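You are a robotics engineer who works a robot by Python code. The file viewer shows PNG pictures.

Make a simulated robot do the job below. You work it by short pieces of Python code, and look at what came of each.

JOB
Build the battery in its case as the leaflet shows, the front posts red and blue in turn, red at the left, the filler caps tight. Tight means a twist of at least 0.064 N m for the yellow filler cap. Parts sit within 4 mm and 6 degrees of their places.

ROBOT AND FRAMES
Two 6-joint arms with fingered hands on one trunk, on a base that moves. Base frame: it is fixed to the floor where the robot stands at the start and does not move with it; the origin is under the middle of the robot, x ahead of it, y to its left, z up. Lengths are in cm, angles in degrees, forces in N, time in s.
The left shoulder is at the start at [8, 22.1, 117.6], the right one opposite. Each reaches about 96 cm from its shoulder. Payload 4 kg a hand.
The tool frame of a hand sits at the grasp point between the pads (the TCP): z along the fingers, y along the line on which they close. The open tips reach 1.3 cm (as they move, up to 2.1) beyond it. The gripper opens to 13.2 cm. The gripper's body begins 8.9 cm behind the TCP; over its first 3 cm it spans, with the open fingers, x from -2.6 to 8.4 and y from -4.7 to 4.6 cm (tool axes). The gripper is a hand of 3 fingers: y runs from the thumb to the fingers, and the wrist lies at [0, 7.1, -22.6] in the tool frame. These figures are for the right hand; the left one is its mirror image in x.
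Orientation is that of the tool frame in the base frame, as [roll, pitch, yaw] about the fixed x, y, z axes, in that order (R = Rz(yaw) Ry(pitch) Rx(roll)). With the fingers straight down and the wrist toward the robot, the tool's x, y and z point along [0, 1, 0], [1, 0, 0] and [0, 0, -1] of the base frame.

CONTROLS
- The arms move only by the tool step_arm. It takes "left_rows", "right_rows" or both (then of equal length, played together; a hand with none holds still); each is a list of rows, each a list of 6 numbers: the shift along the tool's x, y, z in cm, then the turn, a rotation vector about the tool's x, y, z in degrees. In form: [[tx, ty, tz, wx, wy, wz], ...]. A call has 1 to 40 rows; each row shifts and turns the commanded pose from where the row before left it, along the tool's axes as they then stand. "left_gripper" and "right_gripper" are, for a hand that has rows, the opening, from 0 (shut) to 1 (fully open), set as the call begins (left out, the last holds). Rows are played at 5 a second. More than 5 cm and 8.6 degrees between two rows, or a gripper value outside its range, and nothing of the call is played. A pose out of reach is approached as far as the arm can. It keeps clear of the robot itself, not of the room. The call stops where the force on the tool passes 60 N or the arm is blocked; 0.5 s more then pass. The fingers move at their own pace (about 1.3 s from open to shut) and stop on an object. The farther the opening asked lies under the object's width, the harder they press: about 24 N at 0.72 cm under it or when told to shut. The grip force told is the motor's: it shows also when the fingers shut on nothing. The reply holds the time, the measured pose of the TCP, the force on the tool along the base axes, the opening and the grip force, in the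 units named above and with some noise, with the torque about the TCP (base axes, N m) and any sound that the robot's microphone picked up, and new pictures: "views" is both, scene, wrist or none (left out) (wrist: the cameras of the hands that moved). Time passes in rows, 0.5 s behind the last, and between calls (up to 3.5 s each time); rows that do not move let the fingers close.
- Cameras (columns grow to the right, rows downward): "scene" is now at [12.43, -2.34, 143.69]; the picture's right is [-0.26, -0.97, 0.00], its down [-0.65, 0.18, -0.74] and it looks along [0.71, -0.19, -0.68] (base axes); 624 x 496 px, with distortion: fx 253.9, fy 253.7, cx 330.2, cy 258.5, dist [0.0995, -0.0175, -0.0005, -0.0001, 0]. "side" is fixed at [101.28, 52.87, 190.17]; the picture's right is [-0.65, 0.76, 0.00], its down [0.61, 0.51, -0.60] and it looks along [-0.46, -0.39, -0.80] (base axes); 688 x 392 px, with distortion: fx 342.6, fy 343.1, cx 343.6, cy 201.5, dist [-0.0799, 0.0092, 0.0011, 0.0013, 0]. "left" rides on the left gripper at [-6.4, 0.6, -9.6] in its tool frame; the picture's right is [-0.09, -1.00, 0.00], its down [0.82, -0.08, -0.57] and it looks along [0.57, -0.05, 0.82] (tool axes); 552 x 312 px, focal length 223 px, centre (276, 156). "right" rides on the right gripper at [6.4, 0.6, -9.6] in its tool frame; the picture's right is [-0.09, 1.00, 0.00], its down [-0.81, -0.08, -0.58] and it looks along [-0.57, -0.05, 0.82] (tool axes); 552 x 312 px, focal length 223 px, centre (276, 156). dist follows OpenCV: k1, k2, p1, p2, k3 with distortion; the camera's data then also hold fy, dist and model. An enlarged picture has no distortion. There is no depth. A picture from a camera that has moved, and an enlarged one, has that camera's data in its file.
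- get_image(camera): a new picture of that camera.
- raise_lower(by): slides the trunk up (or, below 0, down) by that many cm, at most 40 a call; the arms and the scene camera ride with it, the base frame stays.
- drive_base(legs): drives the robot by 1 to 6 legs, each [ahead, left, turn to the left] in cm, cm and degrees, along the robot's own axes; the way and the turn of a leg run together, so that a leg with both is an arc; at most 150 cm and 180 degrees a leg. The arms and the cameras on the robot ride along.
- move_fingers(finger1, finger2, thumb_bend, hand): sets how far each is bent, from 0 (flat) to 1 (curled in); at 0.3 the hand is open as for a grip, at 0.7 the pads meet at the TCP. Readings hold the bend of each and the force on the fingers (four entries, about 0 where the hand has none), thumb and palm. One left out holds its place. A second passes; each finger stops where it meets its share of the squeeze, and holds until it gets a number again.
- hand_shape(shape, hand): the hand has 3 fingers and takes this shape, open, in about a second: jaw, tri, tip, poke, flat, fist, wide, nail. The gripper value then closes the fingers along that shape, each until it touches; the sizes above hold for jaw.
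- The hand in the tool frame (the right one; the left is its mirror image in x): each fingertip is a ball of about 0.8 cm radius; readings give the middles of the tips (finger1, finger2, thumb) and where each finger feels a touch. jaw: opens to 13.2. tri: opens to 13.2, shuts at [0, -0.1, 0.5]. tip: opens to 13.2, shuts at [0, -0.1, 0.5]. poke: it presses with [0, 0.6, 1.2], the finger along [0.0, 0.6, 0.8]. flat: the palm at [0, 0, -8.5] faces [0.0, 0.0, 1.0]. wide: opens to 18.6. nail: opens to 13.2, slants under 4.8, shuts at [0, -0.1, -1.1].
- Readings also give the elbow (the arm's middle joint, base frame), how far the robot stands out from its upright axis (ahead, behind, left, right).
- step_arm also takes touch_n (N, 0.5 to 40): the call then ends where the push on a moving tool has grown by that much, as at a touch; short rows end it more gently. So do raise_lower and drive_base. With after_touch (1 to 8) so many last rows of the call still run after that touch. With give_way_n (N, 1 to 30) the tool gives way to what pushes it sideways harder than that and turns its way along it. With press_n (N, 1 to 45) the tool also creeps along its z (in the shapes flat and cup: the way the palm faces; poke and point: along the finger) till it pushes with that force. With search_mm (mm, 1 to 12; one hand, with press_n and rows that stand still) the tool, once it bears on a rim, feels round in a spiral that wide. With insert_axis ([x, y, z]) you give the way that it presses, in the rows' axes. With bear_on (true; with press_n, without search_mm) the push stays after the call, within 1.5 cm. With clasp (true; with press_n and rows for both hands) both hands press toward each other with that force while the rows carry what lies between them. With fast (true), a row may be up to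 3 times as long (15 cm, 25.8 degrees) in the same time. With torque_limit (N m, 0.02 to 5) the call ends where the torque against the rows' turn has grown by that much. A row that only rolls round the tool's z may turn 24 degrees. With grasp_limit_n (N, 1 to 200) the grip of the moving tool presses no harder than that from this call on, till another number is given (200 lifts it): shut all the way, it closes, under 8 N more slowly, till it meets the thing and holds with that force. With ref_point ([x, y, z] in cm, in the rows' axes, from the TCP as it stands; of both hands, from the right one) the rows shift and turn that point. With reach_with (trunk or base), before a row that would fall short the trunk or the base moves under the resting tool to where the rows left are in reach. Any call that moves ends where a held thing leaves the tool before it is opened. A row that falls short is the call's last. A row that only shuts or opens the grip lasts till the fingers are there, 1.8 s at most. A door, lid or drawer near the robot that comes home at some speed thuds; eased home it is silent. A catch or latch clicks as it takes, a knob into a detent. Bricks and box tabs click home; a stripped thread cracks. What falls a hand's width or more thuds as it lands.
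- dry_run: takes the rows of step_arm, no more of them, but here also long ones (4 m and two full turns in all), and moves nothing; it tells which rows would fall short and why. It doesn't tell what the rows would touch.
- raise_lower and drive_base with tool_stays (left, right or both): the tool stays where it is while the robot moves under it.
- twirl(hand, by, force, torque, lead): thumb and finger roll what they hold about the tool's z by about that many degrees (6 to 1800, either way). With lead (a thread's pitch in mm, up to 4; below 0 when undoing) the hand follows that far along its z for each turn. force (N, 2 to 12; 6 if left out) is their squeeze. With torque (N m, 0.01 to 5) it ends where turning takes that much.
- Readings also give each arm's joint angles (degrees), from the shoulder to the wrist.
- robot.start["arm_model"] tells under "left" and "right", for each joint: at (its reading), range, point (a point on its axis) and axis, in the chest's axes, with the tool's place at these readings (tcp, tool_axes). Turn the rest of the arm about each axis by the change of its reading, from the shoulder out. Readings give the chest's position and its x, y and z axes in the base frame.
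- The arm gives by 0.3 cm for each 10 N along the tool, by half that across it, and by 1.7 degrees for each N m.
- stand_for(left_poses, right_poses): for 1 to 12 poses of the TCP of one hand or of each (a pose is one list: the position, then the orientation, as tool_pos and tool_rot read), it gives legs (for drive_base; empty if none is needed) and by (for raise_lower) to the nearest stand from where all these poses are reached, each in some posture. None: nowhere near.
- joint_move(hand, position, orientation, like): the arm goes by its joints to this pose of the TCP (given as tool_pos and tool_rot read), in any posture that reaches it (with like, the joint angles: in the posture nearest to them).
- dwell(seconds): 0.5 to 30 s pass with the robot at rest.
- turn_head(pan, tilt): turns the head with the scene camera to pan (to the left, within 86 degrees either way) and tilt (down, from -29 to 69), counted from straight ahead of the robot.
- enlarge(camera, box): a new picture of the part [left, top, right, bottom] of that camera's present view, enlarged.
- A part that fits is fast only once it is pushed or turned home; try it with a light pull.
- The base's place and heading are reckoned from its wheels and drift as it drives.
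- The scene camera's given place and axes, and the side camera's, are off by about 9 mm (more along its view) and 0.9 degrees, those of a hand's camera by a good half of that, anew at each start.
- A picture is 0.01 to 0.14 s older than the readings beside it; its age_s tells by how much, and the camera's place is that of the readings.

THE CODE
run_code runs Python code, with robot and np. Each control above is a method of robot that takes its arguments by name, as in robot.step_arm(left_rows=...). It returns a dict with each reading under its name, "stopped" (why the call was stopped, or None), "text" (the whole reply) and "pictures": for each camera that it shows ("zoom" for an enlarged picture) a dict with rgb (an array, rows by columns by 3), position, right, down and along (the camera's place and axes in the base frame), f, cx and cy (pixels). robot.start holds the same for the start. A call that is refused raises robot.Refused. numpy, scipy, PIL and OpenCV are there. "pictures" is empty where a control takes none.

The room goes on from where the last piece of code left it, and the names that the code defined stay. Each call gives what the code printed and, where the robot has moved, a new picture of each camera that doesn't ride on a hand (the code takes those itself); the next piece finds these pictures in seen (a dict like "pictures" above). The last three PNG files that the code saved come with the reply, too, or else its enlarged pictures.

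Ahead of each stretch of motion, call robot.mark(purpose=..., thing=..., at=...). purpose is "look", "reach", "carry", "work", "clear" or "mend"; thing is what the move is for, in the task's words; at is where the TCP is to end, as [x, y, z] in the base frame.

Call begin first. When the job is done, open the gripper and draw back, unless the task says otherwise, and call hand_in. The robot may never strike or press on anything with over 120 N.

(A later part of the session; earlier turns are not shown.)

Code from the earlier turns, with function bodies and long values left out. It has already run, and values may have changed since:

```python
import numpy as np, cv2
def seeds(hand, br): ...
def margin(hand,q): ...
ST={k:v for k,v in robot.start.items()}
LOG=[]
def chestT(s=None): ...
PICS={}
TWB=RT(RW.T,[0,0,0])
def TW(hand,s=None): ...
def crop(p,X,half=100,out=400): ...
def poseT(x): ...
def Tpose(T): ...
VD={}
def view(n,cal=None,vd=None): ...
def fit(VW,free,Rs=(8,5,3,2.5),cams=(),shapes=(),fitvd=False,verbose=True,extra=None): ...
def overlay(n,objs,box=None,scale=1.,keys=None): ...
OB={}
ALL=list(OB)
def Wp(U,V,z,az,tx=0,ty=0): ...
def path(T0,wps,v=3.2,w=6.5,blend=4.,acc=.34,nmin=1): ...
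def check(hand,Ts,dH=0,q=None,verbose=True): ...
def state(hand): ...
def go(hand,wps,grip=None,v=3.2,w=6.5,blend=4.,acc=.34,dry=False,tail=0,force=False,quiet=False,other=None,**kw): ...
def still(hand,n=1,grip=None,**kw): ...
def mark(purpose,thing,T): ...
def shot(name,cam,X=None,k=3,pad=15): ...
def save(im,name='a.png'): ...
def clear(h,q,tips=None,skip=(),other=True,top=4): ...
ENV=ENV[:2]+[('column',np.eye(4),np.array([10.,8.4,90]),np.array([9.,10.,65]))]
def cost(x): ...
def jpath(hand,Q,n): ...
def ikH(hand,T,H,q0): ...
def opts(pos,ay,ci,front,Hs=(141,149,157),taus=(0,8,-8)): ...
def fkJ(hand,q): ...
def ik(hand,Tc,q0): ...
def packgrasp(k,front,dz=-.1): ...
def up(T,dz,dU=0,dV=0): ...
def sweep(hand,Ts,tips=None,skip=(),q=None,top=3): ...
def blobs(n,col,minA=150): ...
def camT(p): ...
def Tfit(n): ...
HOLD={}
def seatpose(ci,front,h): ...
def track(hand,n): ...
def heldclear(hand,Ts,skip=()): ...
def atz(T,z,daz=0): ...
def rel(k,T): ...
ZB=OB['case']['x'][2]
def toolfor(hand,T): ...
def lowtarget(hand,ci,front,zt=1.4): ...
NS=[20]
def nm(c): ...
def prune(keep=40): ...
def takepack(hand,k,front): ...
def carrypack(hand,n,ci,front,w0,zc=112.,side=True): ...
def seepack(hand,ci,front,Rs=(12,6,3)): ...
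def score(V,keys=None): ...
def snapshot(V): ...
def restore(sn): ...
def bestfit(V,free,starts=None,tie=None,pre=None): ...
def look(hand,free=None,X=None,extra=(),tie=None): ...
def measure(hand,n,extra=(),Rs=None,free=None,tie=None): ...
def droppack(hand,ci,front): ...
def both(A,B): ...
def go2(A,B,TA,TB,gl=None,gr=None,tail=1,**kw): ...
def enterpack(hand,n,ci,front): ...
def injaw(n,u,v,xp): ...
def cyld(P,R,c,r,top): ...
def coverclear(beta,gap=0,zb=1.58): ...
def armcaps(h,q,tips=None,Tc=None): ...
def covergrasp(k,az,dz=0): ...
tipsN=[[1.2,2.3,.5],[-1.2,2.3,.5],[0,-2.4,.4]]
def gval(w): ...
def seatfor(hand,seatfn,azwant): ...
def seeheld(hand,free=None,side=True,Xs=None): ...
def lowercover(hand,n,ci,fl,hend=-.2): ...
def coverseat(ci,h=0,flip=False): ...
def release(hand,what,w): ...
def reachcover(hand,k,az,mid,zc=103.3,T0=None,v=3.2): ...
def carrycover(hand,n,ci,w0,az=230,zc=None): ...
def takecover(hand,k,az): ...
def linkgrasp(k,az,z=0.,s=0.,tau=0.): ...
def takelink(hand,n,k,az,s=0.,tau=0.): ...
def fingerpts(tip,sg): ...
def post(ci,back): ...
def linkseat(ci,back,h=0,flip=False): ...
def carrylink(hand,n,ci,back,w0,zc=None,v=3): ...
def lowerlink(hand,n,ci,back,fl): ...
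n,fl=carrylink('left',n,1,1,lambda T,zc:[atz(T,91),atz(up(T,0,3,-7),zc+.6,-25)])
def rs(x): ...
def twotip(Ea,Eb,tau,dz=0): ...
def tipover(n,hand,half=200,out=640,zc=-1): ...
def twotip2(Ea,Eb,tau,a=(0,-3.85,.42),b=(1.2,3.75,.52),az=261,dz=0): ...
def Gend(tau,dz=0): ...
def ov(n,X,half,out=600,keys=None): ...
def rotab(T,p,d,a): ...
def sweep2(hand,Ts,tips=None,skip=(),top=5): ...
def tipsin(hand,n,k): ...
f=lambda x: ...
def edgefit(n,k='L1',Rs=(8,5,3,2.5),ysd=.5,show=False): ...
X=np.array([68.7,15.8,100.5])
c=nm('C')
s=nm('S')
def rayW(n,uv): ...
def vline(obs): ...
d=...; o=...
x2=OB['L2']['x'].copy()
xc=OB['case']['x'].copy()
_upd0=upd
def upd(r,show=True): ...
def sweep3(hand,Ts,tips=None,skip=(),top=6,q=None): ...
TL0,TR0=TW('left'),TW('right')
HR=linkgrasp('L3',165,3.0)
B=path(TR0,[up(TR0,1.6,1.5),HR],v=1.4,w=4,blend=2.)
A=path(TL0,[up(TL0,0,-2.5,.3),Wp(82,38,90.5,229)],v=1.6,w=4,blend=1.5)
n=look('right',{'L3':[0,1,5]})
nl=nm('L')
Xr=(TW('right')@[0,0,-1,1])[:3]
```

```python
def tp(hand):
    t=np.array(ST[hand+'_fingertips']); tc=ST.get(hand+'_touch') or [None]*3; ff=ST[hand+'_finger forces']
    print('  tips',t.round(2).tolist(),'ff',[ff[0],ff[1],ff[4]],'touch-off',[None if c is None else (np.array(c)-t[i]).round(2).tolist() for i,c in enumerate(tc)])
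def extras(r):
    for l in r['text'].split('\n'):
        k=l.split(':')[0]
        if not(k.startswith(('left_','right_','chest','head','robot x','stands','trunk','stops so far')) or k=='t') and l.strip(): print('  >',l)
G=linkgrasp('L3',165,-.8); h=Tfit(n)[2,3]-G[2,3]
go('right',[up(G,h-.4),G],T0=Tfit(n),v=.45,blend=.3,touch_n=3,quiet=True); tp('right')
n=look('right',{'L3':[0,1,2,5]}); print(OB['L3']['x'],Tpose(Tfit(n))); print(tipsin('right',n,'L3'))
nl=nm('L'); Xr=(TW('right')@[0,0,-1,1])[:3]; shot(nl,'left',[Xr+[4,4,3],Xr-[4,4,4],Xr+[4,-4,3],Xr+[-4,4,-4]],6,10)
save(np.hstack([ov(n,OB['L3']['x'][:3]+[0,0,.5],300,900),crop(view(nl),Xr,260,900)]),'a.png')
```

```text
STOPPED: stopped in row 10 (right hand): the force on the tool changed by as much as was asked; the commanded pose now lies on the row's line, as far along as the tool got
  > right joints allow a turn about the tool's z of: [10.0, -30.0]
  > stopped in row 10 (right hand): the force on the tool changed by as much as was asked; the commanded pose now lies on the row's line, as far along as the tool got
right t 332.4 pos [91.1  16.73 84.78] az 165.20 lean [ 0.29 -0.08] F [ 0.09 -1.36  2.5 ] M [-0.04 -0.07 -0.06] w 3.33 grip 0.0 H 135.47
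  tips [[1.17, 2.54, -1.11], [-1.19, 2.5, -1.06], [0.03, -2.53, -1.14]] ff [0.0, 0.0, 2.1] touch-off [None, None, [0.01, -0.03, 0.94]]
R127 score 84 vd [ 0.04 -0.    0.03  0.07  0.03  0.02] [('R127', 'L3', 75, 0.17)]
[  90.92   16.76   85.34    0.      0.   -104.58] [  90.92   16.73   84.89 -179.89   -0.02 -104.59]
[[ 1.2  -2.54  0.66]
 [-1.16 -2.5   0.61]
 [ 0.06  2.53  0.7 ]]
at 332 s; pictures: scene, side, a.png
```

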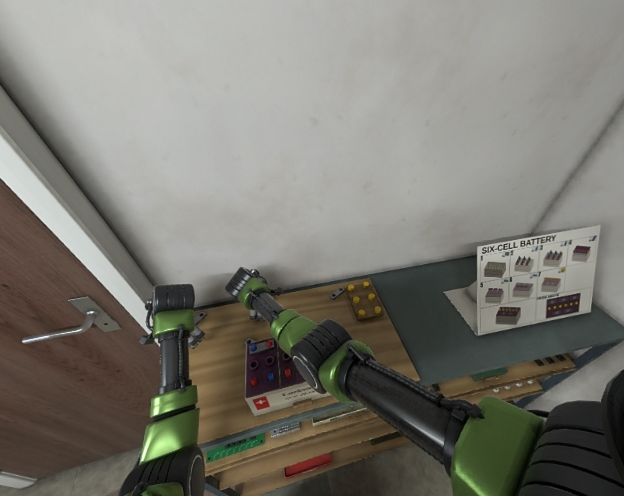

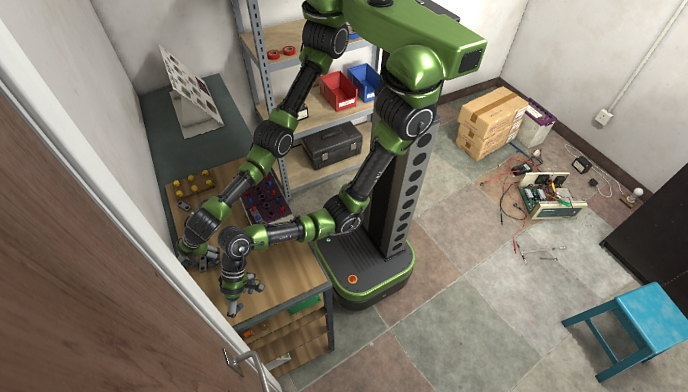

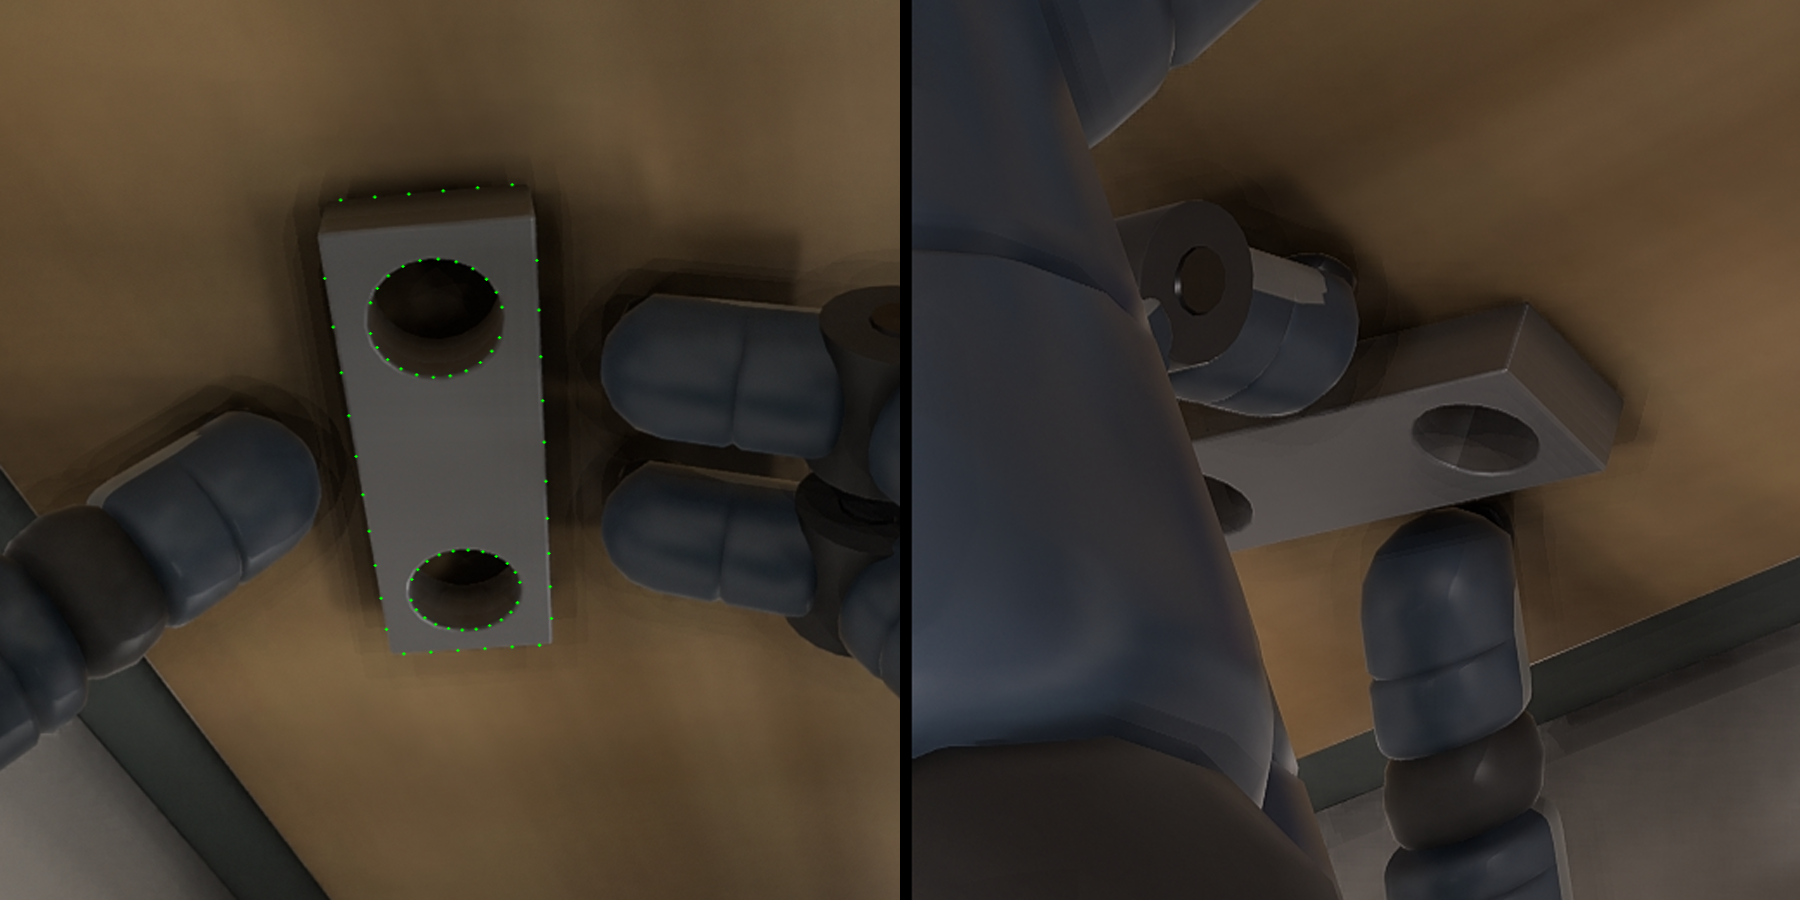

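```python
still('right',3,grip=0.,grasp_limit_n=4,press_n=3); tp('right')
n=look('right',{'L3':[0,1,2,3,4,5]}); print(tipsin('right',n,'L3'),OB['L3']['x']); im1=crop(view(n),OB['L3']['x'][:3]+[0,0,.5],260,900)
still('right',4,press_n=20); tp('right')
n=look('right',{'L3':[0,1,2,3,4,5]}); print(tipsin('right',n,'L3'),OB['L3']['x']); im2=crop(view(n),OB['L3']['x'][:3]+[0,0,.5],260,900)
save(np.hstack([im1,im2]),'a.png')
```

```text
> right joints allow a turn about the tool's z of: [10.0, -30.0]
right t 333.8 pos [90.92 16.95 84.9 ] az 165.20 lean [ 0.29 -0.08] F [ 1.43 -0.09  1.2 ] M [-0.04  0.01  0.03] w 1.85 grip 4.1 H 135.46
  tips [[1.27, 1.66, -1.11], [-1.2, 1.62, -1.11], [-0.02, -1.97, -1.21]] ff [1.7, 2.0, 5.7] touch-off [[-0.11, -0.69, 0.02], [0.01, -0.62, 0.04], [0.02, 0.69, 0.3]]
R129 score 79 vd [ 0.04 -0.01  0.02  0.08  0.03  0.01] [('R129', 'L3', 70, 0.17)]
[[ 1.23 -1.68  0.66]
 [-1.24 -1.64  0.67]
 [-0.07  1.95  0.77]] [  90.92   16.74   85.35   -0.03   -0.18 -104.6 ]
  > right joints allow a turn about the tool's z of: [0.0, -30.0]
right t 334.8 pos [91.16 16.86 84.71] az 165.30 lean [0.53 0.07] F [-2.99 -3.93 18.  ] M [-0.   -0.08 -0.01] w 2.07 grip 3.9 H 135.65
  tips [[1.26, 1.7, -1.13], [-1.21, 1.74, -1.03], [0.05, -1.79, -1.41]] ff [6.6, 6.6, 14.5] touch-off [[-0.06, -0.24, 0.31], [0.08, -0.34, 0.27], [0.05, 0.39, 0.82]]
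R130 score 78 vd [ 0.06  0.03 -0.07 -0.03  0.05  0.01] [('R130', 'L3', 69, 0.15)]
[[ 1.21 -1.61  0.48]
 [-1.26 -1.65  0.4 ]
 [-0.    1.88  0.79]] [  90.85   16.79   85.3    -0.03   -0.12 -104.74]
at 335 s; pictures: scene, side, a.png
```

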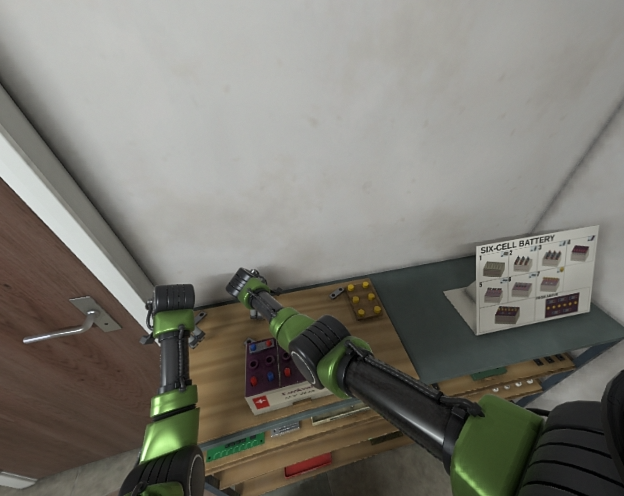

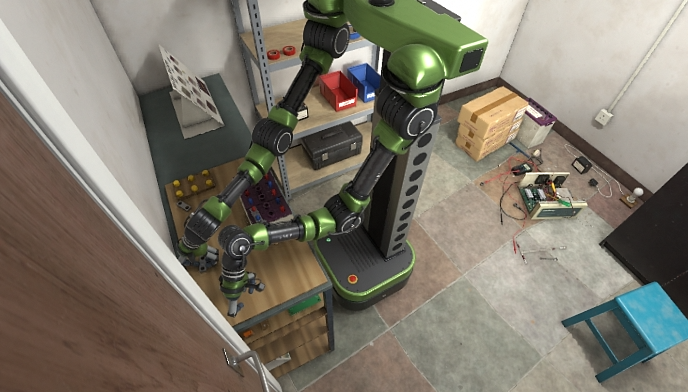

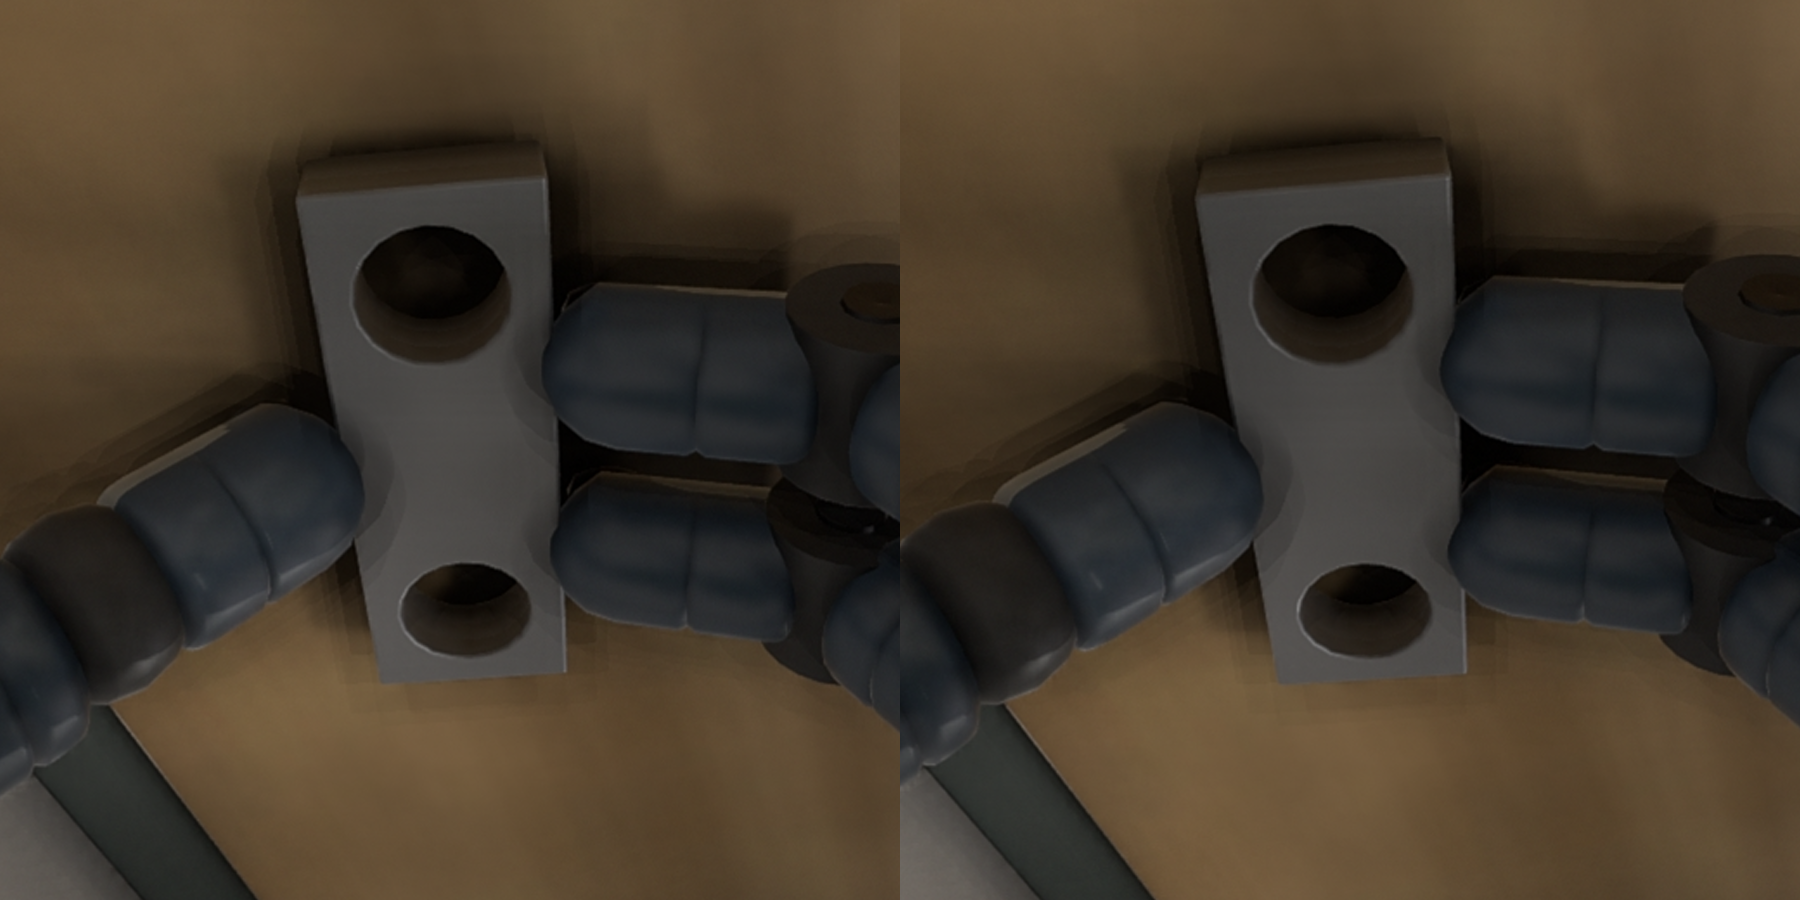

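```python
HOLD['right']=('L3',np.linalg.inv(Tfit(n))@poseT(OB['L3']['x']))
mark('carry','link',[68.5,7.9,98])
r=upd(robot.step_arm(right_rows=[[0,0,-.8,0,0,0],[0,0,-.9,0,0,0]])); state('right'); tp('right')
def inh(hand):
    k=HOLD[hand][0]; n=nm(hand[0].upper()); shot(n,hand); VD[n]=np.zeros(6); track(hand,n)
    fit({n:[k]},{k:[0,1,2,3,4,5]},Rs=(14,8,5,3,2.5),verbose=False); G=np.linalg.inv(Tfit(n))@poseT(OB[k]['x']); HOLD[hand]=(k,G)
    print('in hand',Tpose(G),'t',ST['t'],'tip heights',tipsin(hand,n,k)[:,2]); return n
print('before',Tpose(HOLD['right'][1])); n=inh('right')
save(ov(n,OB['L3']['x'][:3]+[0,0,.5],260,900),'a.png')
```

```text
right t 336.4 pos [90.95 16.88 85.39] az 165.30 lean [-0.05  0.22] F [ 0.34 -0.62 -0.5 ] M [-0.01  0.04 -0.02] w 1.83 grip 3.7 H 135.59
  tips [[1.26, 1.7, -1.13], [-1.18, 1.73, -1.02], [0.02, -2.0, -1.23]] ff [2.0, 2.1, 3.9] touch-off [[-0.02, -0.71, 0.15], [0.04, -0.77, 0.03], [-0.1, 0.83, 0.26]]
before [  0.06   0.1   -0.63 179.65   0.45   0.08]
in hand [  0.06   0.03  -0.43 179.03   0.41   0.2 ] t 336.4 tip heights [0.66 0.57 0.83]
at 336 s; pictures: scene, side, a.png
```

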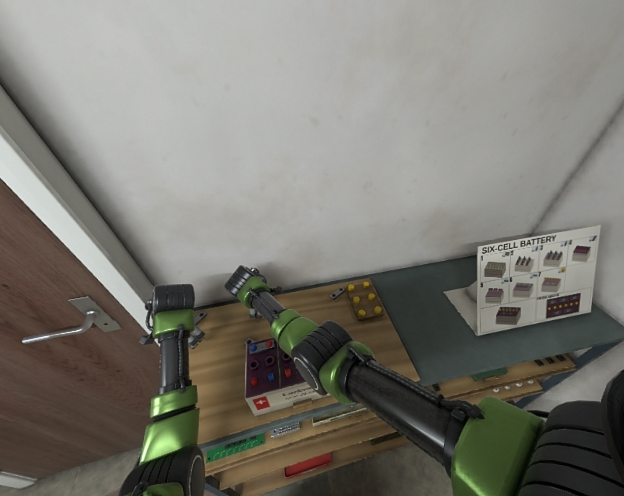

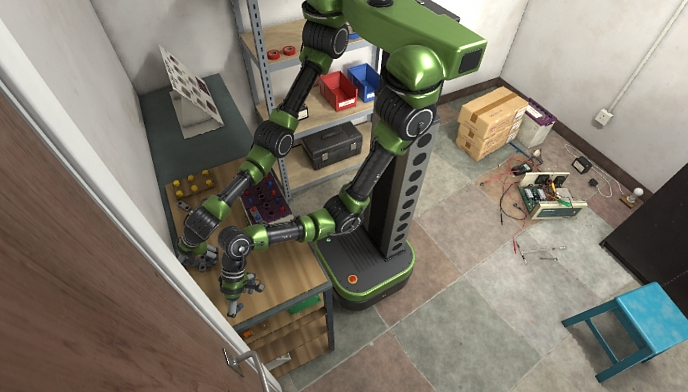

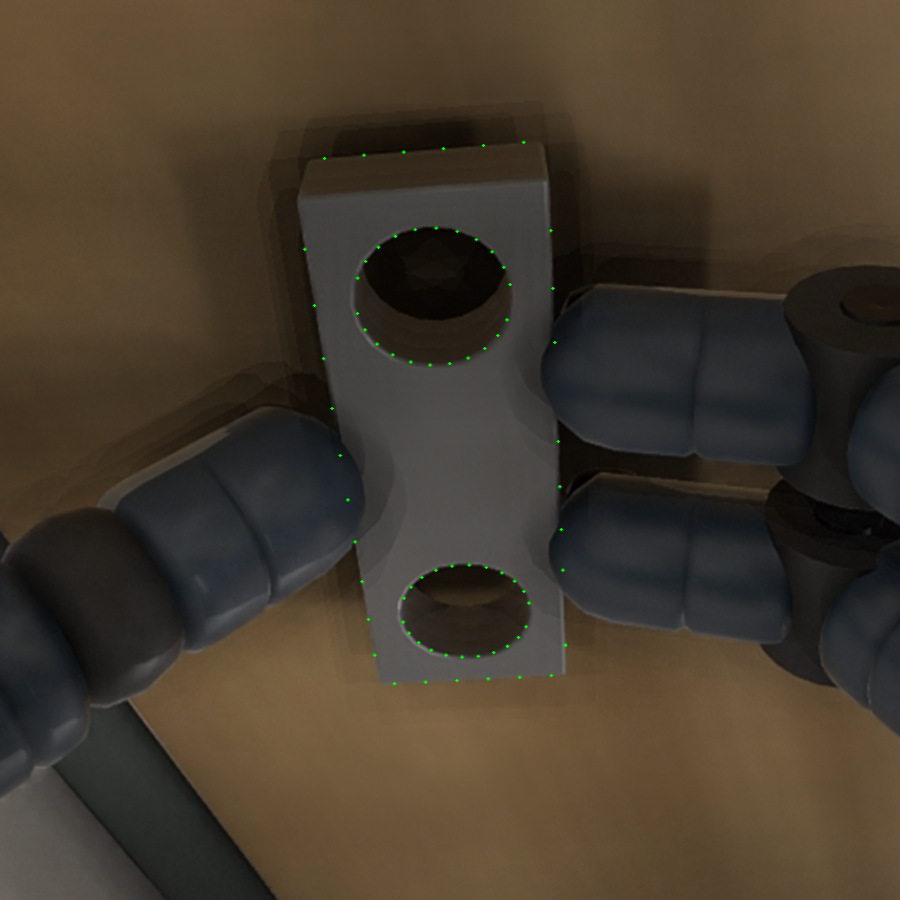

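```python
T1=Wp(85,13,85.9,172)
Ts=go('right',[T1],T0=Tfit(n),v=1.8,w=3,dry=True); sweep3('right',Ts,skip=('L3',),top=9); heldclear('right',Ts); print(len(Ts))
go('right',[T1],T0=Tfit(n),v=1.8,w=3,quiet=True,touch_n=10); tp('right'); n=inh('right')
save(ov(n,OB['L3']['x'][:3]+[0,0,.5],260,900),'a.png')
```

```text
check right n 6 err 0.00@3 margin 30.8 elbow z 106 step 9 end [ -27.   33.   68.  -24.  -68. -141.]
  clear [(0.5, 'f1', 'table', 0), (0.6, 'f0', 'table', 0), (0.7, 'f2', 'table', 0), (1.3, 'm1', 'table', 0), (1.4, 'm0', 'table', 0), (1.5, 'm2', 'table', 0), (1.7, 'g2', 'wall', 0), (1.7, 'm2', 'wall', 0), (1.8, 'fore', 'P4', 5)]
  held [(6.6, 'L2', 5), (12.3, 'case', 5), (13.0, 'P1', 5), (13.0, 'P3', 5)]
6
  > right joints allow a turn about the tool's z of: [80.0, -20.0]
right t 340.6 pos [84.82 12.91 85.77] az 171.80 lean [-0.1   0.01] F [ 0.86  0.55 -1.4 ] M [ 0.03 -0.01  0.01] w 1.78 grip 3.7 H 135.59
  tips [[1.24, 1.73, -1.01], [-1.18, 1.73, -1.02], [-0.01, -1.8, -1.17]] ff [1.9, 1.9, 3.5] touch-off [[-0.07, -0.67, 0.03], [0.0, -0.72, 0.08], [0.05, 0.61, 0.19]]
in hand [  0.05   0.03  -0.41 179.32   0.34   0.18] t 340.6 tip heights [0.57 0.6  0.78]
at 341 s; pictures: scene, side, a.png
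```

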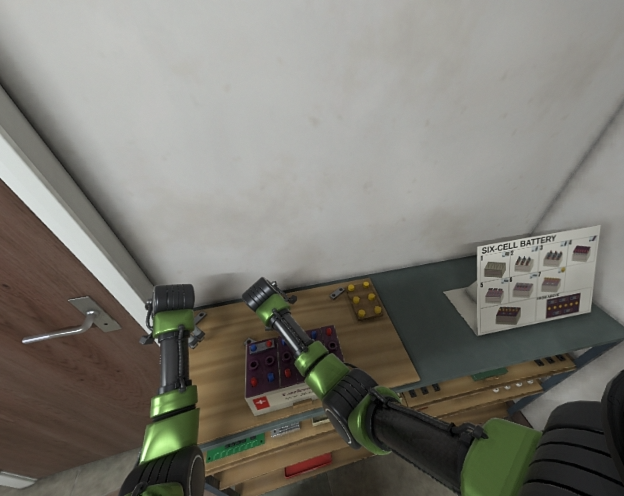

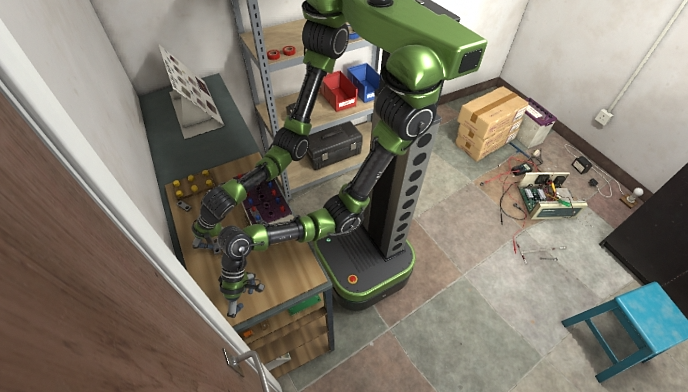

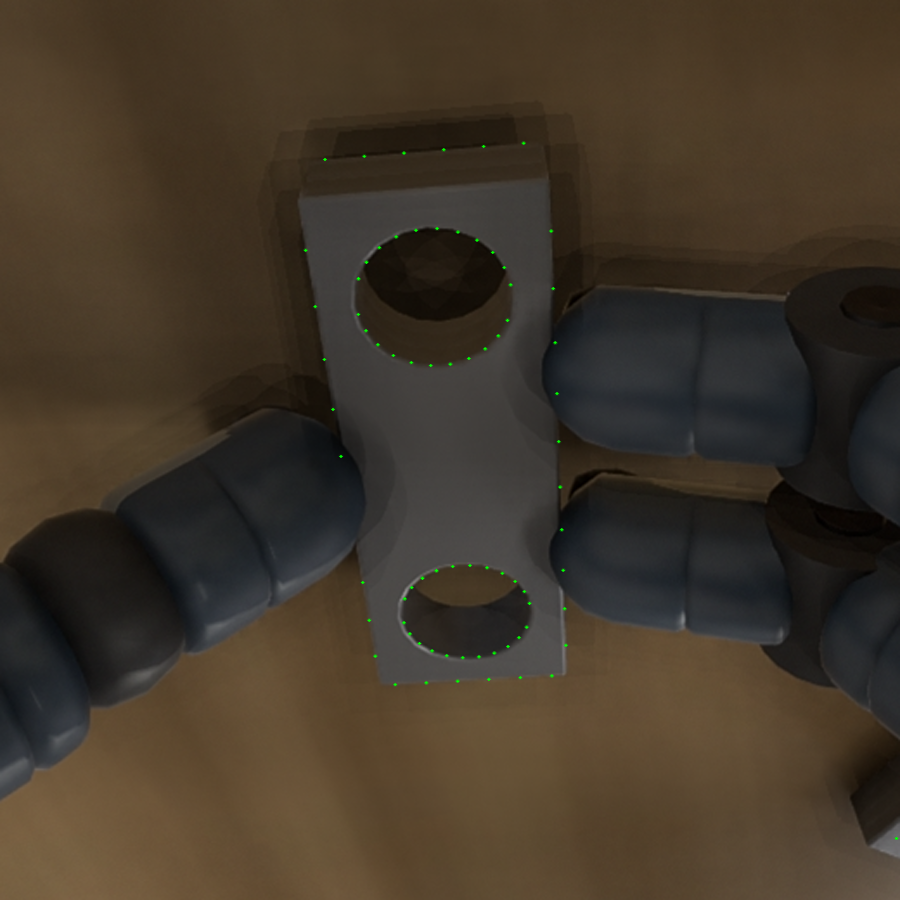

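```python
def carrylink2(hand,n,ci,back,w0,azw=180,v=2.6,run=True):
    k=HOLD[hand][0]; fl=seatfor(hand,lambda f:linkseat(ci,back,0,f),azw); Th=toolfor(hand,linkseat(ci,back,2.85,fl)); zc=Th[2,3]+1.0
    T0=Tfit(n); w=w0(T0,zc)+[atz(Th,zc),Th]; bl=[4]*(len(w)-2)+[1.2]
    Ts=go(hand,w,T0=T0,v=v,w=4.5,blend=bl,acc=.2,dry=True); heldclear(hand,Ts); sweep3(hand,Ts[2:],skip=(k,),top=7)
    o='left' if hand=='right' else 'right'; both(*((Ts,[TW(o)]) if hand=='left' else ([TW(o)],Ts)))
    if not run: return
    mark('carry','link',Th); go(hand,w,T0=T0,v=v,w=4.5,blend=bl,tail=1,acc=.2,quiet=True); tp(hand)
    n=seeheld(hand); print('to seat',rel(k,linkseat(ci,back,0,fl)),tipsin(hand,n,k)[:,2]); return n,fl
bestfit({n:[k for k in ALL if k!='L3']},{}); track('right',n)
w0=lambda T0,zc:[Wp(80,10,zc-.5,177)]
carrylink2('right',n,3,True,w0,run=False)
```

```text
R132 score 10 vd [ 0.05  0.01 -0.04  0.01  0.05  0.02] []
  check right n 15 err 0.00@4 margin 13.6 elbow z 101 step 6 end [ -31.   16.  121.  -21. -101. -157.]
  held [(0.7, 'P3', 14), (0.8, 'P5', 14), (2.4, 'P1', 14), (2.4, 'P4', 14)]
  clear [(0.9, 'f0', 'P5', 12), (0.9, 'f1', 'P3', 12), (1.5, 'f2', 'P3', 12), (1.6, 'f2', 'P5', 12), (1.8, 'f0', 'C6', 12), (1.8, 'f1', 'C3', 12), (2.1, 'm1', 'P3', 8)]
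  arms (np.float64(8.4), 'wrist', 'wrist', 0)
at 341 s; pictures: none, as the robot has not moved
```

```python
VD[n]=np.zeros(6); track('right',n)
n,fl=carrylink2('right',n,3,True,w0)
s='S%d'%NS[0]; X=linkseat(3,True,2.5,fl)[:3,3]
save(np.hstack([ov(n,X,330,900),ov(s,X,120,900)]),'a.png')
```

```text
check right n 15 err 0.00@4 margin 13.6 elbow z 101 step 6 end [ -31.   16.  121.  -21. -101. -157.]
  held [(0.7, 'P3', 14), (0.8, 'P5', 14), (2.4, 'P1', 14), (2.4, 'P4', 14)]
  clear [(0.9, 'f0', 'P5', 12), (0.9, 'f1', 'P3', 12), (1.5, 'f2', 'P3', 12), (1.6, 'f2', 'P5', 12), (1.8, 'f0', 'C6', 12), (1.8, 'f1', 'C3', 12), (2.1, 'm1', 'P3', 8)]
  arms (np.float64(8.4), 'wrist', 'wrist', 0)
STOPPED: stopped in row 15 (right hand): the held thing left the tool; the commanded pose is now the measured one
left t 343.9 pos [82.02 37.92 90.37] az 228.61 lean [-0.83 -0.34] F [ 0.47  0.72 -0.5 ] M [0.02 0.02 0.04] w 3.19 grip 0.1 H 135.51
right t 343.9 pos [ 69.62   8.03 101.57] az 178.29 lean [1.01 0.37] F [ 0.15  0.17 -0.4 ] M [-0.01 -0.01 -0.01] w 0.41 grip 0.1 H 135.51
Traceback (most recent call last):
  File "code148", line 2, in <module>
    n,fl=carrylink2('right',n,3,True,w0)
         ~~~~~~~~~~^^^^^^^^^^^^^^^^^^^^^
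  File "code147", line 7, in carrylink2
    mark('carry','link',Th); go(hand,w,T0=T0,v=v,w=4.5,blend=bl,tail=1,acc=.2,quiet=True); tp(hand)
                             ~~^^^^^^^^^^^^^^^^^^^^^^^^^^^^^^^^^^^^^^^^^^^^^^^^^^^^^^^^^^
  File "code141", line 8, in upd
    if 'passed its limit' in s_ or 'blocked' in s_ or 'left the tool' in s_: state('left'); state('right'); raise RuntimeError(s_)
                                                                                                            ^^^^^^^^^^^^^^^^^^^^^^
RuntimeError: stopped in row 15 (right hand): the held thing left the tool; the commanded pose is now the measured one
at 344 s; pictures: scene, side
```

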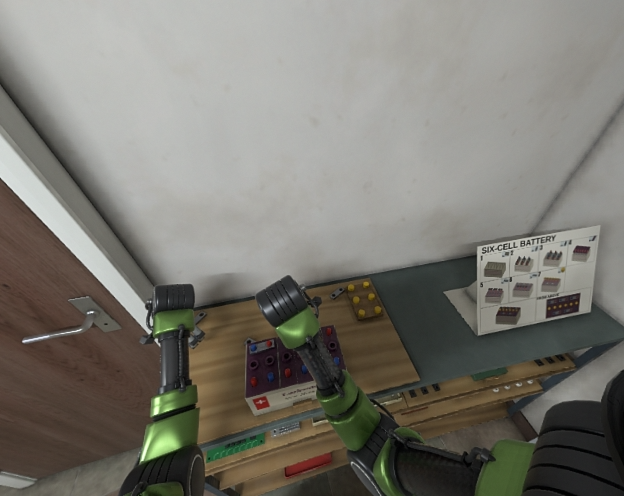

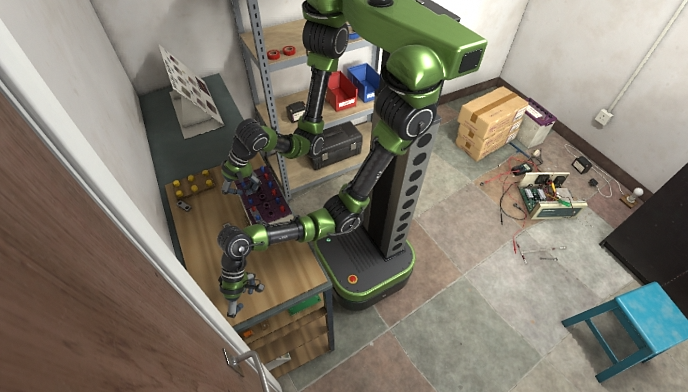

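```python
HOLD.pop('right',None); G_last=None
for L in LOG[-2:]: print(L['t'],L['right_width'],L['right_bend'],L['right_fingertips'],L['right_finger forces'],[l for l in L['text'].split('\n') if 'sound' in l or 'hear' in l or 'thud' in l])
print(LOG[-1]['text'][-900:])
n=nm('R'); shot(n,'right'); Xb=np.array([[55,-10,85],[55,25,100],[92,25,85],[92,-10,85.],[60,-10,102]]); s=nm('S'); shot(s,'side',Xb,6,4); c=nm('C'); shot(c,'scene',Xb,6,4)
save(PICS[n]['rgb'],'a.png'); save(PICS[s]['rgb'],'b.png'); save(PICS[c]['rgb'],'c.png')
```

```text
340.6 1.78 [0.7, 0.7, 0.49] [[1.24, 1.73, -1.01], [-1.18, 1.73, -1.02], [-0.01, -1.8, -1.17]] [1.9, 1.9, 0.0, 0.0, 3.5, 0.0] []
343.9 0.41 [0.74, 0.73, 0.56] [[1.19, 0.95, -1.1], [-1.25, 1.04, -1.05], [0.05, -1.18, -1.24]] [0.0, 0.0, 0.1, 0.0, 0.0, 0.1] ['heard: thud']
right_wrist_force: [0.2, 0.1, -0.4]
right_moment: [-0.01, -0.01, -0.01]
right_width: 0.41
right_grip_force: 0.1
right_shape: nail
right_bend: [0.74, 0.73, 0.56]
right_finger forces: [0.0, 0.0, 0.1, 0.0, 0.0, 0.1]
right_fingertips: [[1.19, 0.95, -1.1], [-1.25, 1.04, -1.05], [0.05, -1.18, -1.24]]
right_joint angles: [-30.8, 18.0, 0.0, 120.2, -21.5, -101.1, -157.6]
right_elbow: [35.42, -19.72, 101.09]
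right joints allow a turn about the tool's z of: [40.0, -10.0]
trunk travel left (down, up): [-60.8, 23.2]
robot x, y, heading: [20.19, 1.41, -20.1]
stands out: [70.1, 29.0, 34.9, 31.8]
chest position: [20.98, 1.21, 135.51]
chest axes: [[0.9401, -0.3408, -0.003], [0.3408, 0.9401, -0.0007], [0.0031, -0.0004, 1.0]]
head pan, tilt: [-15.1, 42.4]
heard: thud
stops so far: 1, the hardest at 66 N
stopped in row 15 (right hand): the held thing left the tool; the commanded pose is now the measured one
at 344 s; pictures: a.png, b.png, c.png
```

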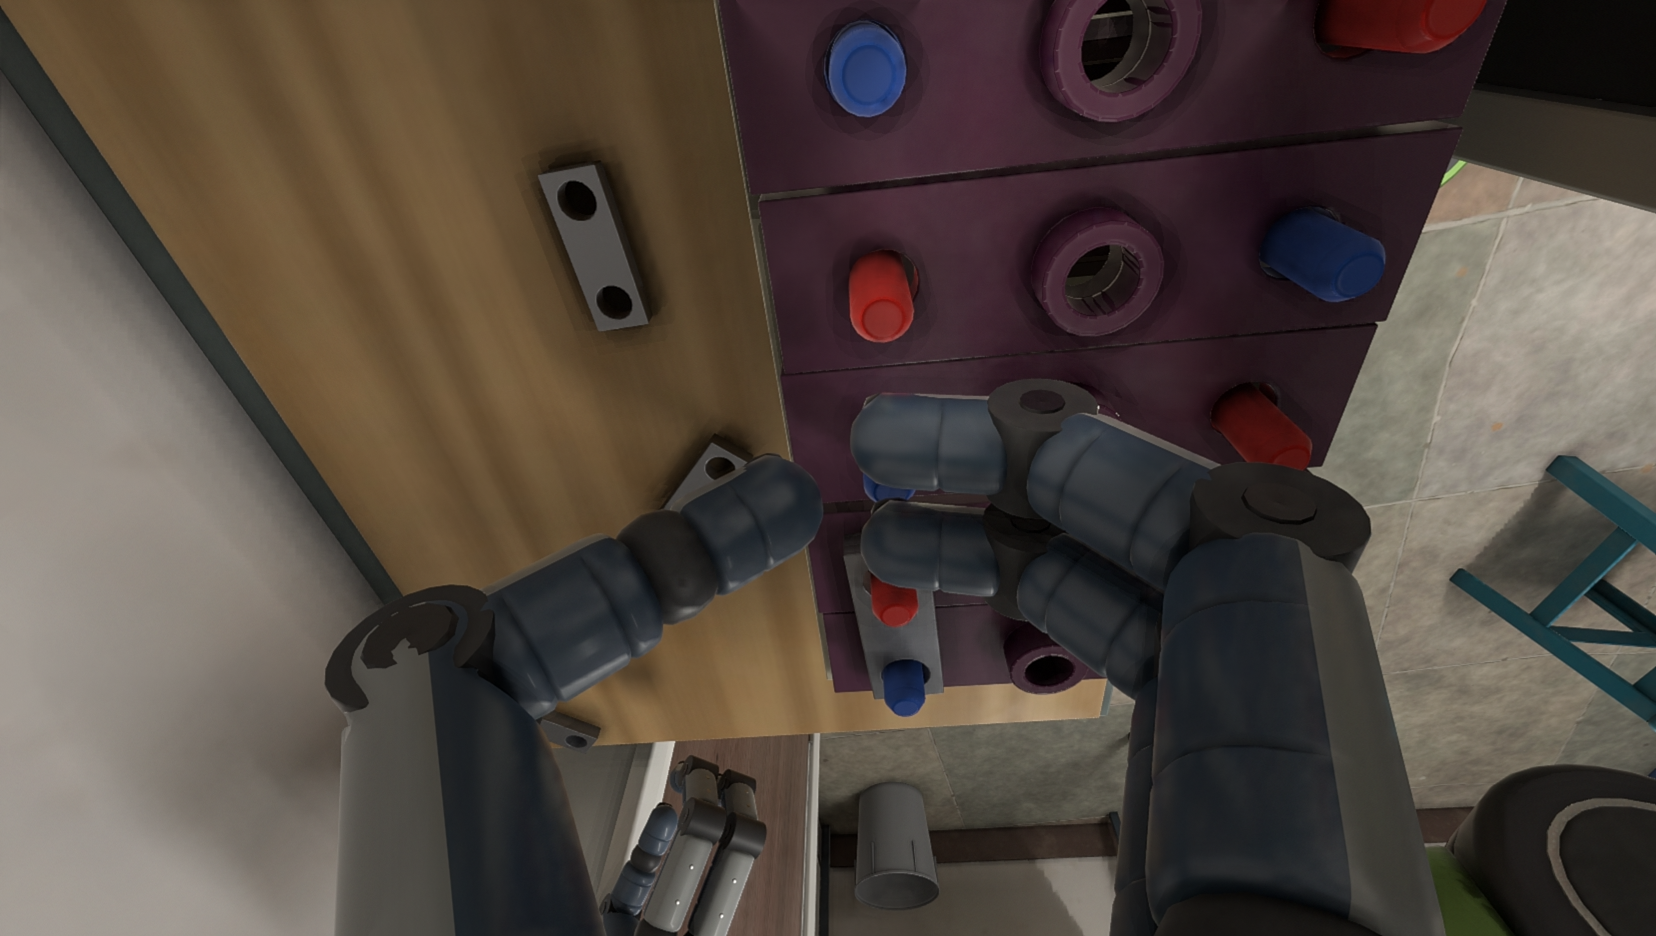

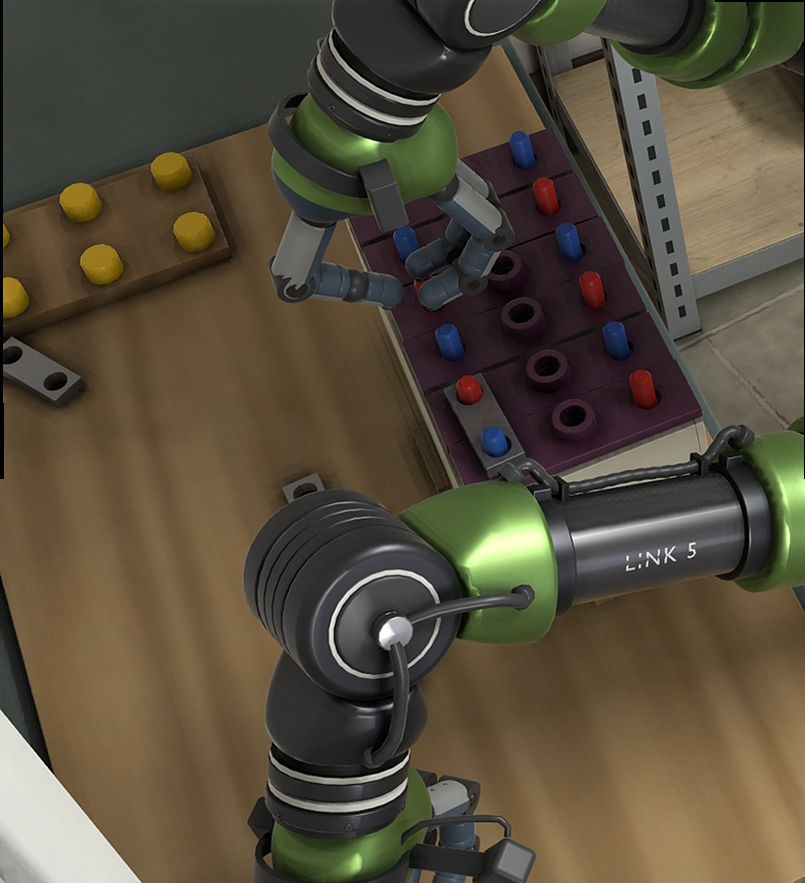

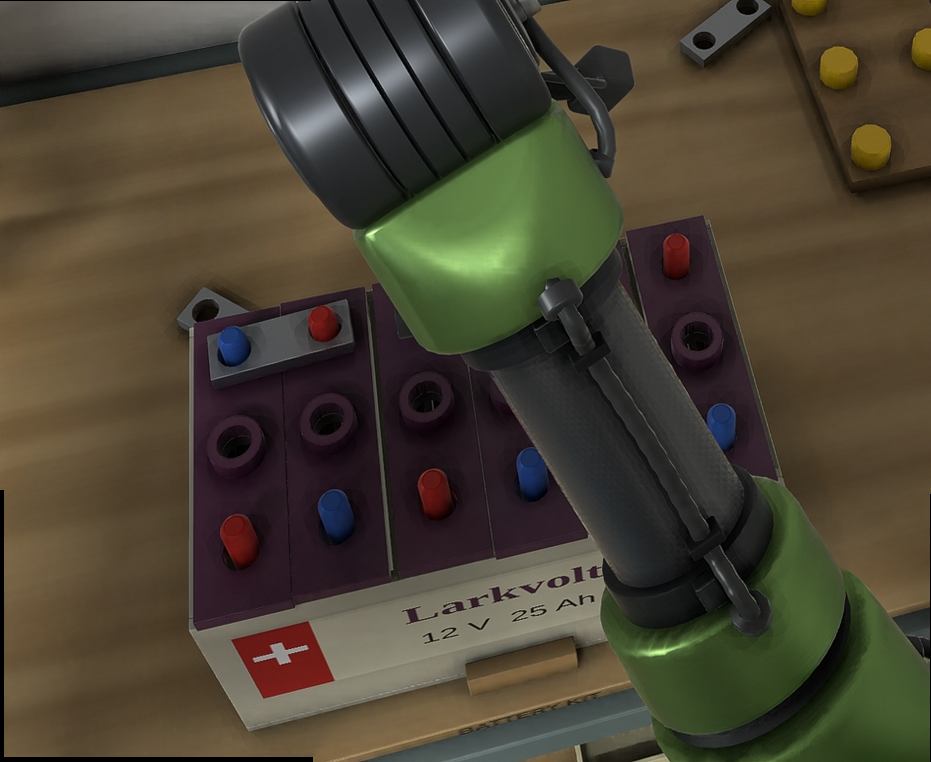

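```python
def onW(n,uv,z):
    o,d=rayW(n,uv); return o+d*(z-o[2])/d[2]
a,b=onW(n,(577,201),ZB+.83),onW(n,(614,302),ZB+.83); print(a,b,np.linalg.norm(a-b))
OB['L3']['x']=np.array([*((a+b)/2)[:2],ZB,0,0,np.degrees(np.arctan2(*(b-a)[1::-1]))])
fr={'L3':[0,1,5],'L2':[0,1,5],'L1':[0,1,5],'case':[0,1,5]}; fr.update({k:[0,1,5] for k in OB if k[0] in 'PC'})
bestfit({m:ALL for m in (n,s,c)},fr)
for k in OB: print(k,OB[k]['x'])
save(overlay(n,ALL),'a.png')
for k,azs in (('L2',(140,145,150,155)),('L3',(160,169,178))):
    for az in azs:
        for dU in (0,):
            T=Wp(*OB[k]['x'][:2],ZB-.4,az); q,e=ikH('right',T,135.5,seeds('right','B+'))
            print(k,az,'%.2f/%.0f'%(e,margin('right',q)),[x for x in clear('right',q,[[1.2,2.9,-1.1],[-1.2,2.9,-1.1],[0,-3,-1.2]],skip=(k,),other=False,top=16) if x[2]!='table'][:6])
```

```text
[79.06  6.05 86.08] [78.89 10.   86.08] 3.955150928649429
R133 score 1471 vd [ 0.   -0.01 -0.16  0.02  0.02 -0.  ] [('R133', 'L3', 75, 0.23), ('R133', 'L2', 8, 1.17), ('R133', 'L1', 22, 0.47), ('R133', 'case', 20, 0.31), ('R133', 'P1', 12, 0.24), ('R133', 'P2', 17, 0.26), ('R133', 'P3', 4, 0.74), ('R133', 'P4', 27, 0.7), ('R133', 'P5', 37, 0.74), ('R133', 'C1', 27, 0.3), ('R133', 'C2', 4, 0.08), ('R133', 'C3', 15, 0.12), ('R133', 'C5', 50, 0.39), ('R133', 'C6', 60, 0.41), ('S134', 'L1', 27, 0.68), ('S134', 'case', 14, 0.24), ('S134', 'P1', 36, 0.27), ('S134', 'P2', 36, 0.18), ('S134', 'P3', 41, 0.22), ('S134', 'P4', 37, 0.23), ('S134', 'P5', 22, 0.13), ('S134', 'P6', 22, 0.1), ('S134', 'C1', 53, 0.2), ('S134', 'C2', 65, 0.17), ('S134', 'C3', 55, 0.2), ('S134', 'C4', 20, 0.12), ('S134', 'C5', 17, 0.22), ('S134', 'C6', 35, 0.32), ('C135', 'L2', 28, 0.15), ('C135', 'L1', 35, 0.29), ('C135', 'case', 58, 0.26), ('C135', 'P1', 34, 0.29), ('C135', 'P2',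 35, 0.24), ('C135', 'P3', 17, 0.29), ('C135', 'P6', 8, 0.28), ('C135', 'C1', 73, 0.26), ('C135', 'C2', 72, 0.37), ('C135', 'C3', 50, 0.19), ('C135', 'C4', 10, 0.2), ('C135', 'C6', 6, 0.71)]
P1 [64.52 13.99 85.74  0.    0.   -1.25]
P2 [ 64.48  17.85  85.74   0.     0.   179.02]
P3 [ 64.37  10.02  85.75   0.     0.   178.83]
P4 [ 64.18   2.04  85.75   0.     0.   178.98]
P5 [64.26  5.97 85.74  0.    0.   -1.07]
P6 [64.13 -2.16 85.74  0.    0.   -1.27]
case [64.36  7.91 85.25  0.    0.   -1.01]
C1 [64.36 17.97 97.45  0.    0.   -1.33]
C2 [64.39 14.13 97.45  0.    0.   -1.34]
C3 [64.33  9.91 97.45  0.    0.   -1.21]
C4 [64.15 -2.13 97.45  0.    0.   -1.34]
C5 [64.18  2.09 97.45  0.    0.   -1.02]
C6 [ 64.13   6.06  97.45   0.     0.   178.85]
L1 [68.72 15.86 98.17  0.    0.   92.86]
L2 [77.7  20.11 85.25  0.    0.   45.77]
L4 [ 91.47 -11.3   85.26   0.     0.   -59.54]
L5 [ 92.51  38.33  85.25   0.     0.   -41.33]
L3 [79.    7.96 85.25  0.    0.   92.57]
K1 [ 79.51 -22.81  86.38   0.     0.     0.  ]
K2 [ 85.5  -22.84  86.38   0.     0.     0.  ]
K3 [ 91.51 -22.88  86.38   0.     0.     0.  ]
K4 [ 79.53 -16.82  86.38   0.     0.     0.  ]
K5 [ 85.54 -16.85  86.38   0.     0.     0.  ]
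K6 [ 91.54 -16.89  86.38   0.     0.     0.  ]
L2 140 0.00/26 [(-0.4, 'cam', 'case'), (-0.4, 'cam', 'case'), (0.1, 'cam', 'P1'), (0.3, 'cam', 'P2'), (0.3, 'cam', 'C2'), (0.5, 'cam', 'C1')]
L2 145 0.00/29 [(0.1, 'cam', 'case'), (0.1, 'cam', 'case'), (0.6, 'cam', 'P1'), (0.7, 'cam', 'C2'), (0.9, 'cam', 'P2'), (0.9, 'cam', 'C1')]
L2 150 0.00/31 [(0.6, 'cam', 'case'), (0.7, 'cam', 'case'), (0.8, 'wrist', 'C1'), (1.0, 'wrist', 'case'), (1.1, 'wrist', 'case'), (1.1, 'cam', 'P1')]
L2 155 0.00/34 [(0.7, 'wrist', 'C1'), (0.8, 'g0', 'case'), (0.9, 'm0', 'case'), (0.9, 'g0', 'case'), (0.9, 'wrist', 'case'), (0.9, 'm0', 'case')]
L3 160 0.00/38 [(-0.3, 'fore', 'P4'), (0.1, 'fore', 'P5'), (0.5, 'g0', 'case'), (0.6, 'm0', 'case'), (1.1, 'g0', 'case'), (1.1, 'g0', 'P3')]
L3 169 0.00/30 [(-0.4, 'fore', 'P4'), (0.2, 'fore', 'P5'), (0.5, 'g0', 'case'), (0.5, 'm0', 'case'), (0.5, 'g0', 'case'), (0.6, 'm0', 'case')]
L3 178 0.00/20 [(-0.5, 'fore', 'P4'), (0.4, 'fore', 'P5'), (0.6, 'g0', 'case'), (0.6, 'g0', 'case'), (0.6, 'fore', 'P6'), (0.6, 'g1', 'case')]
at 344 s; pictures: a.png
```

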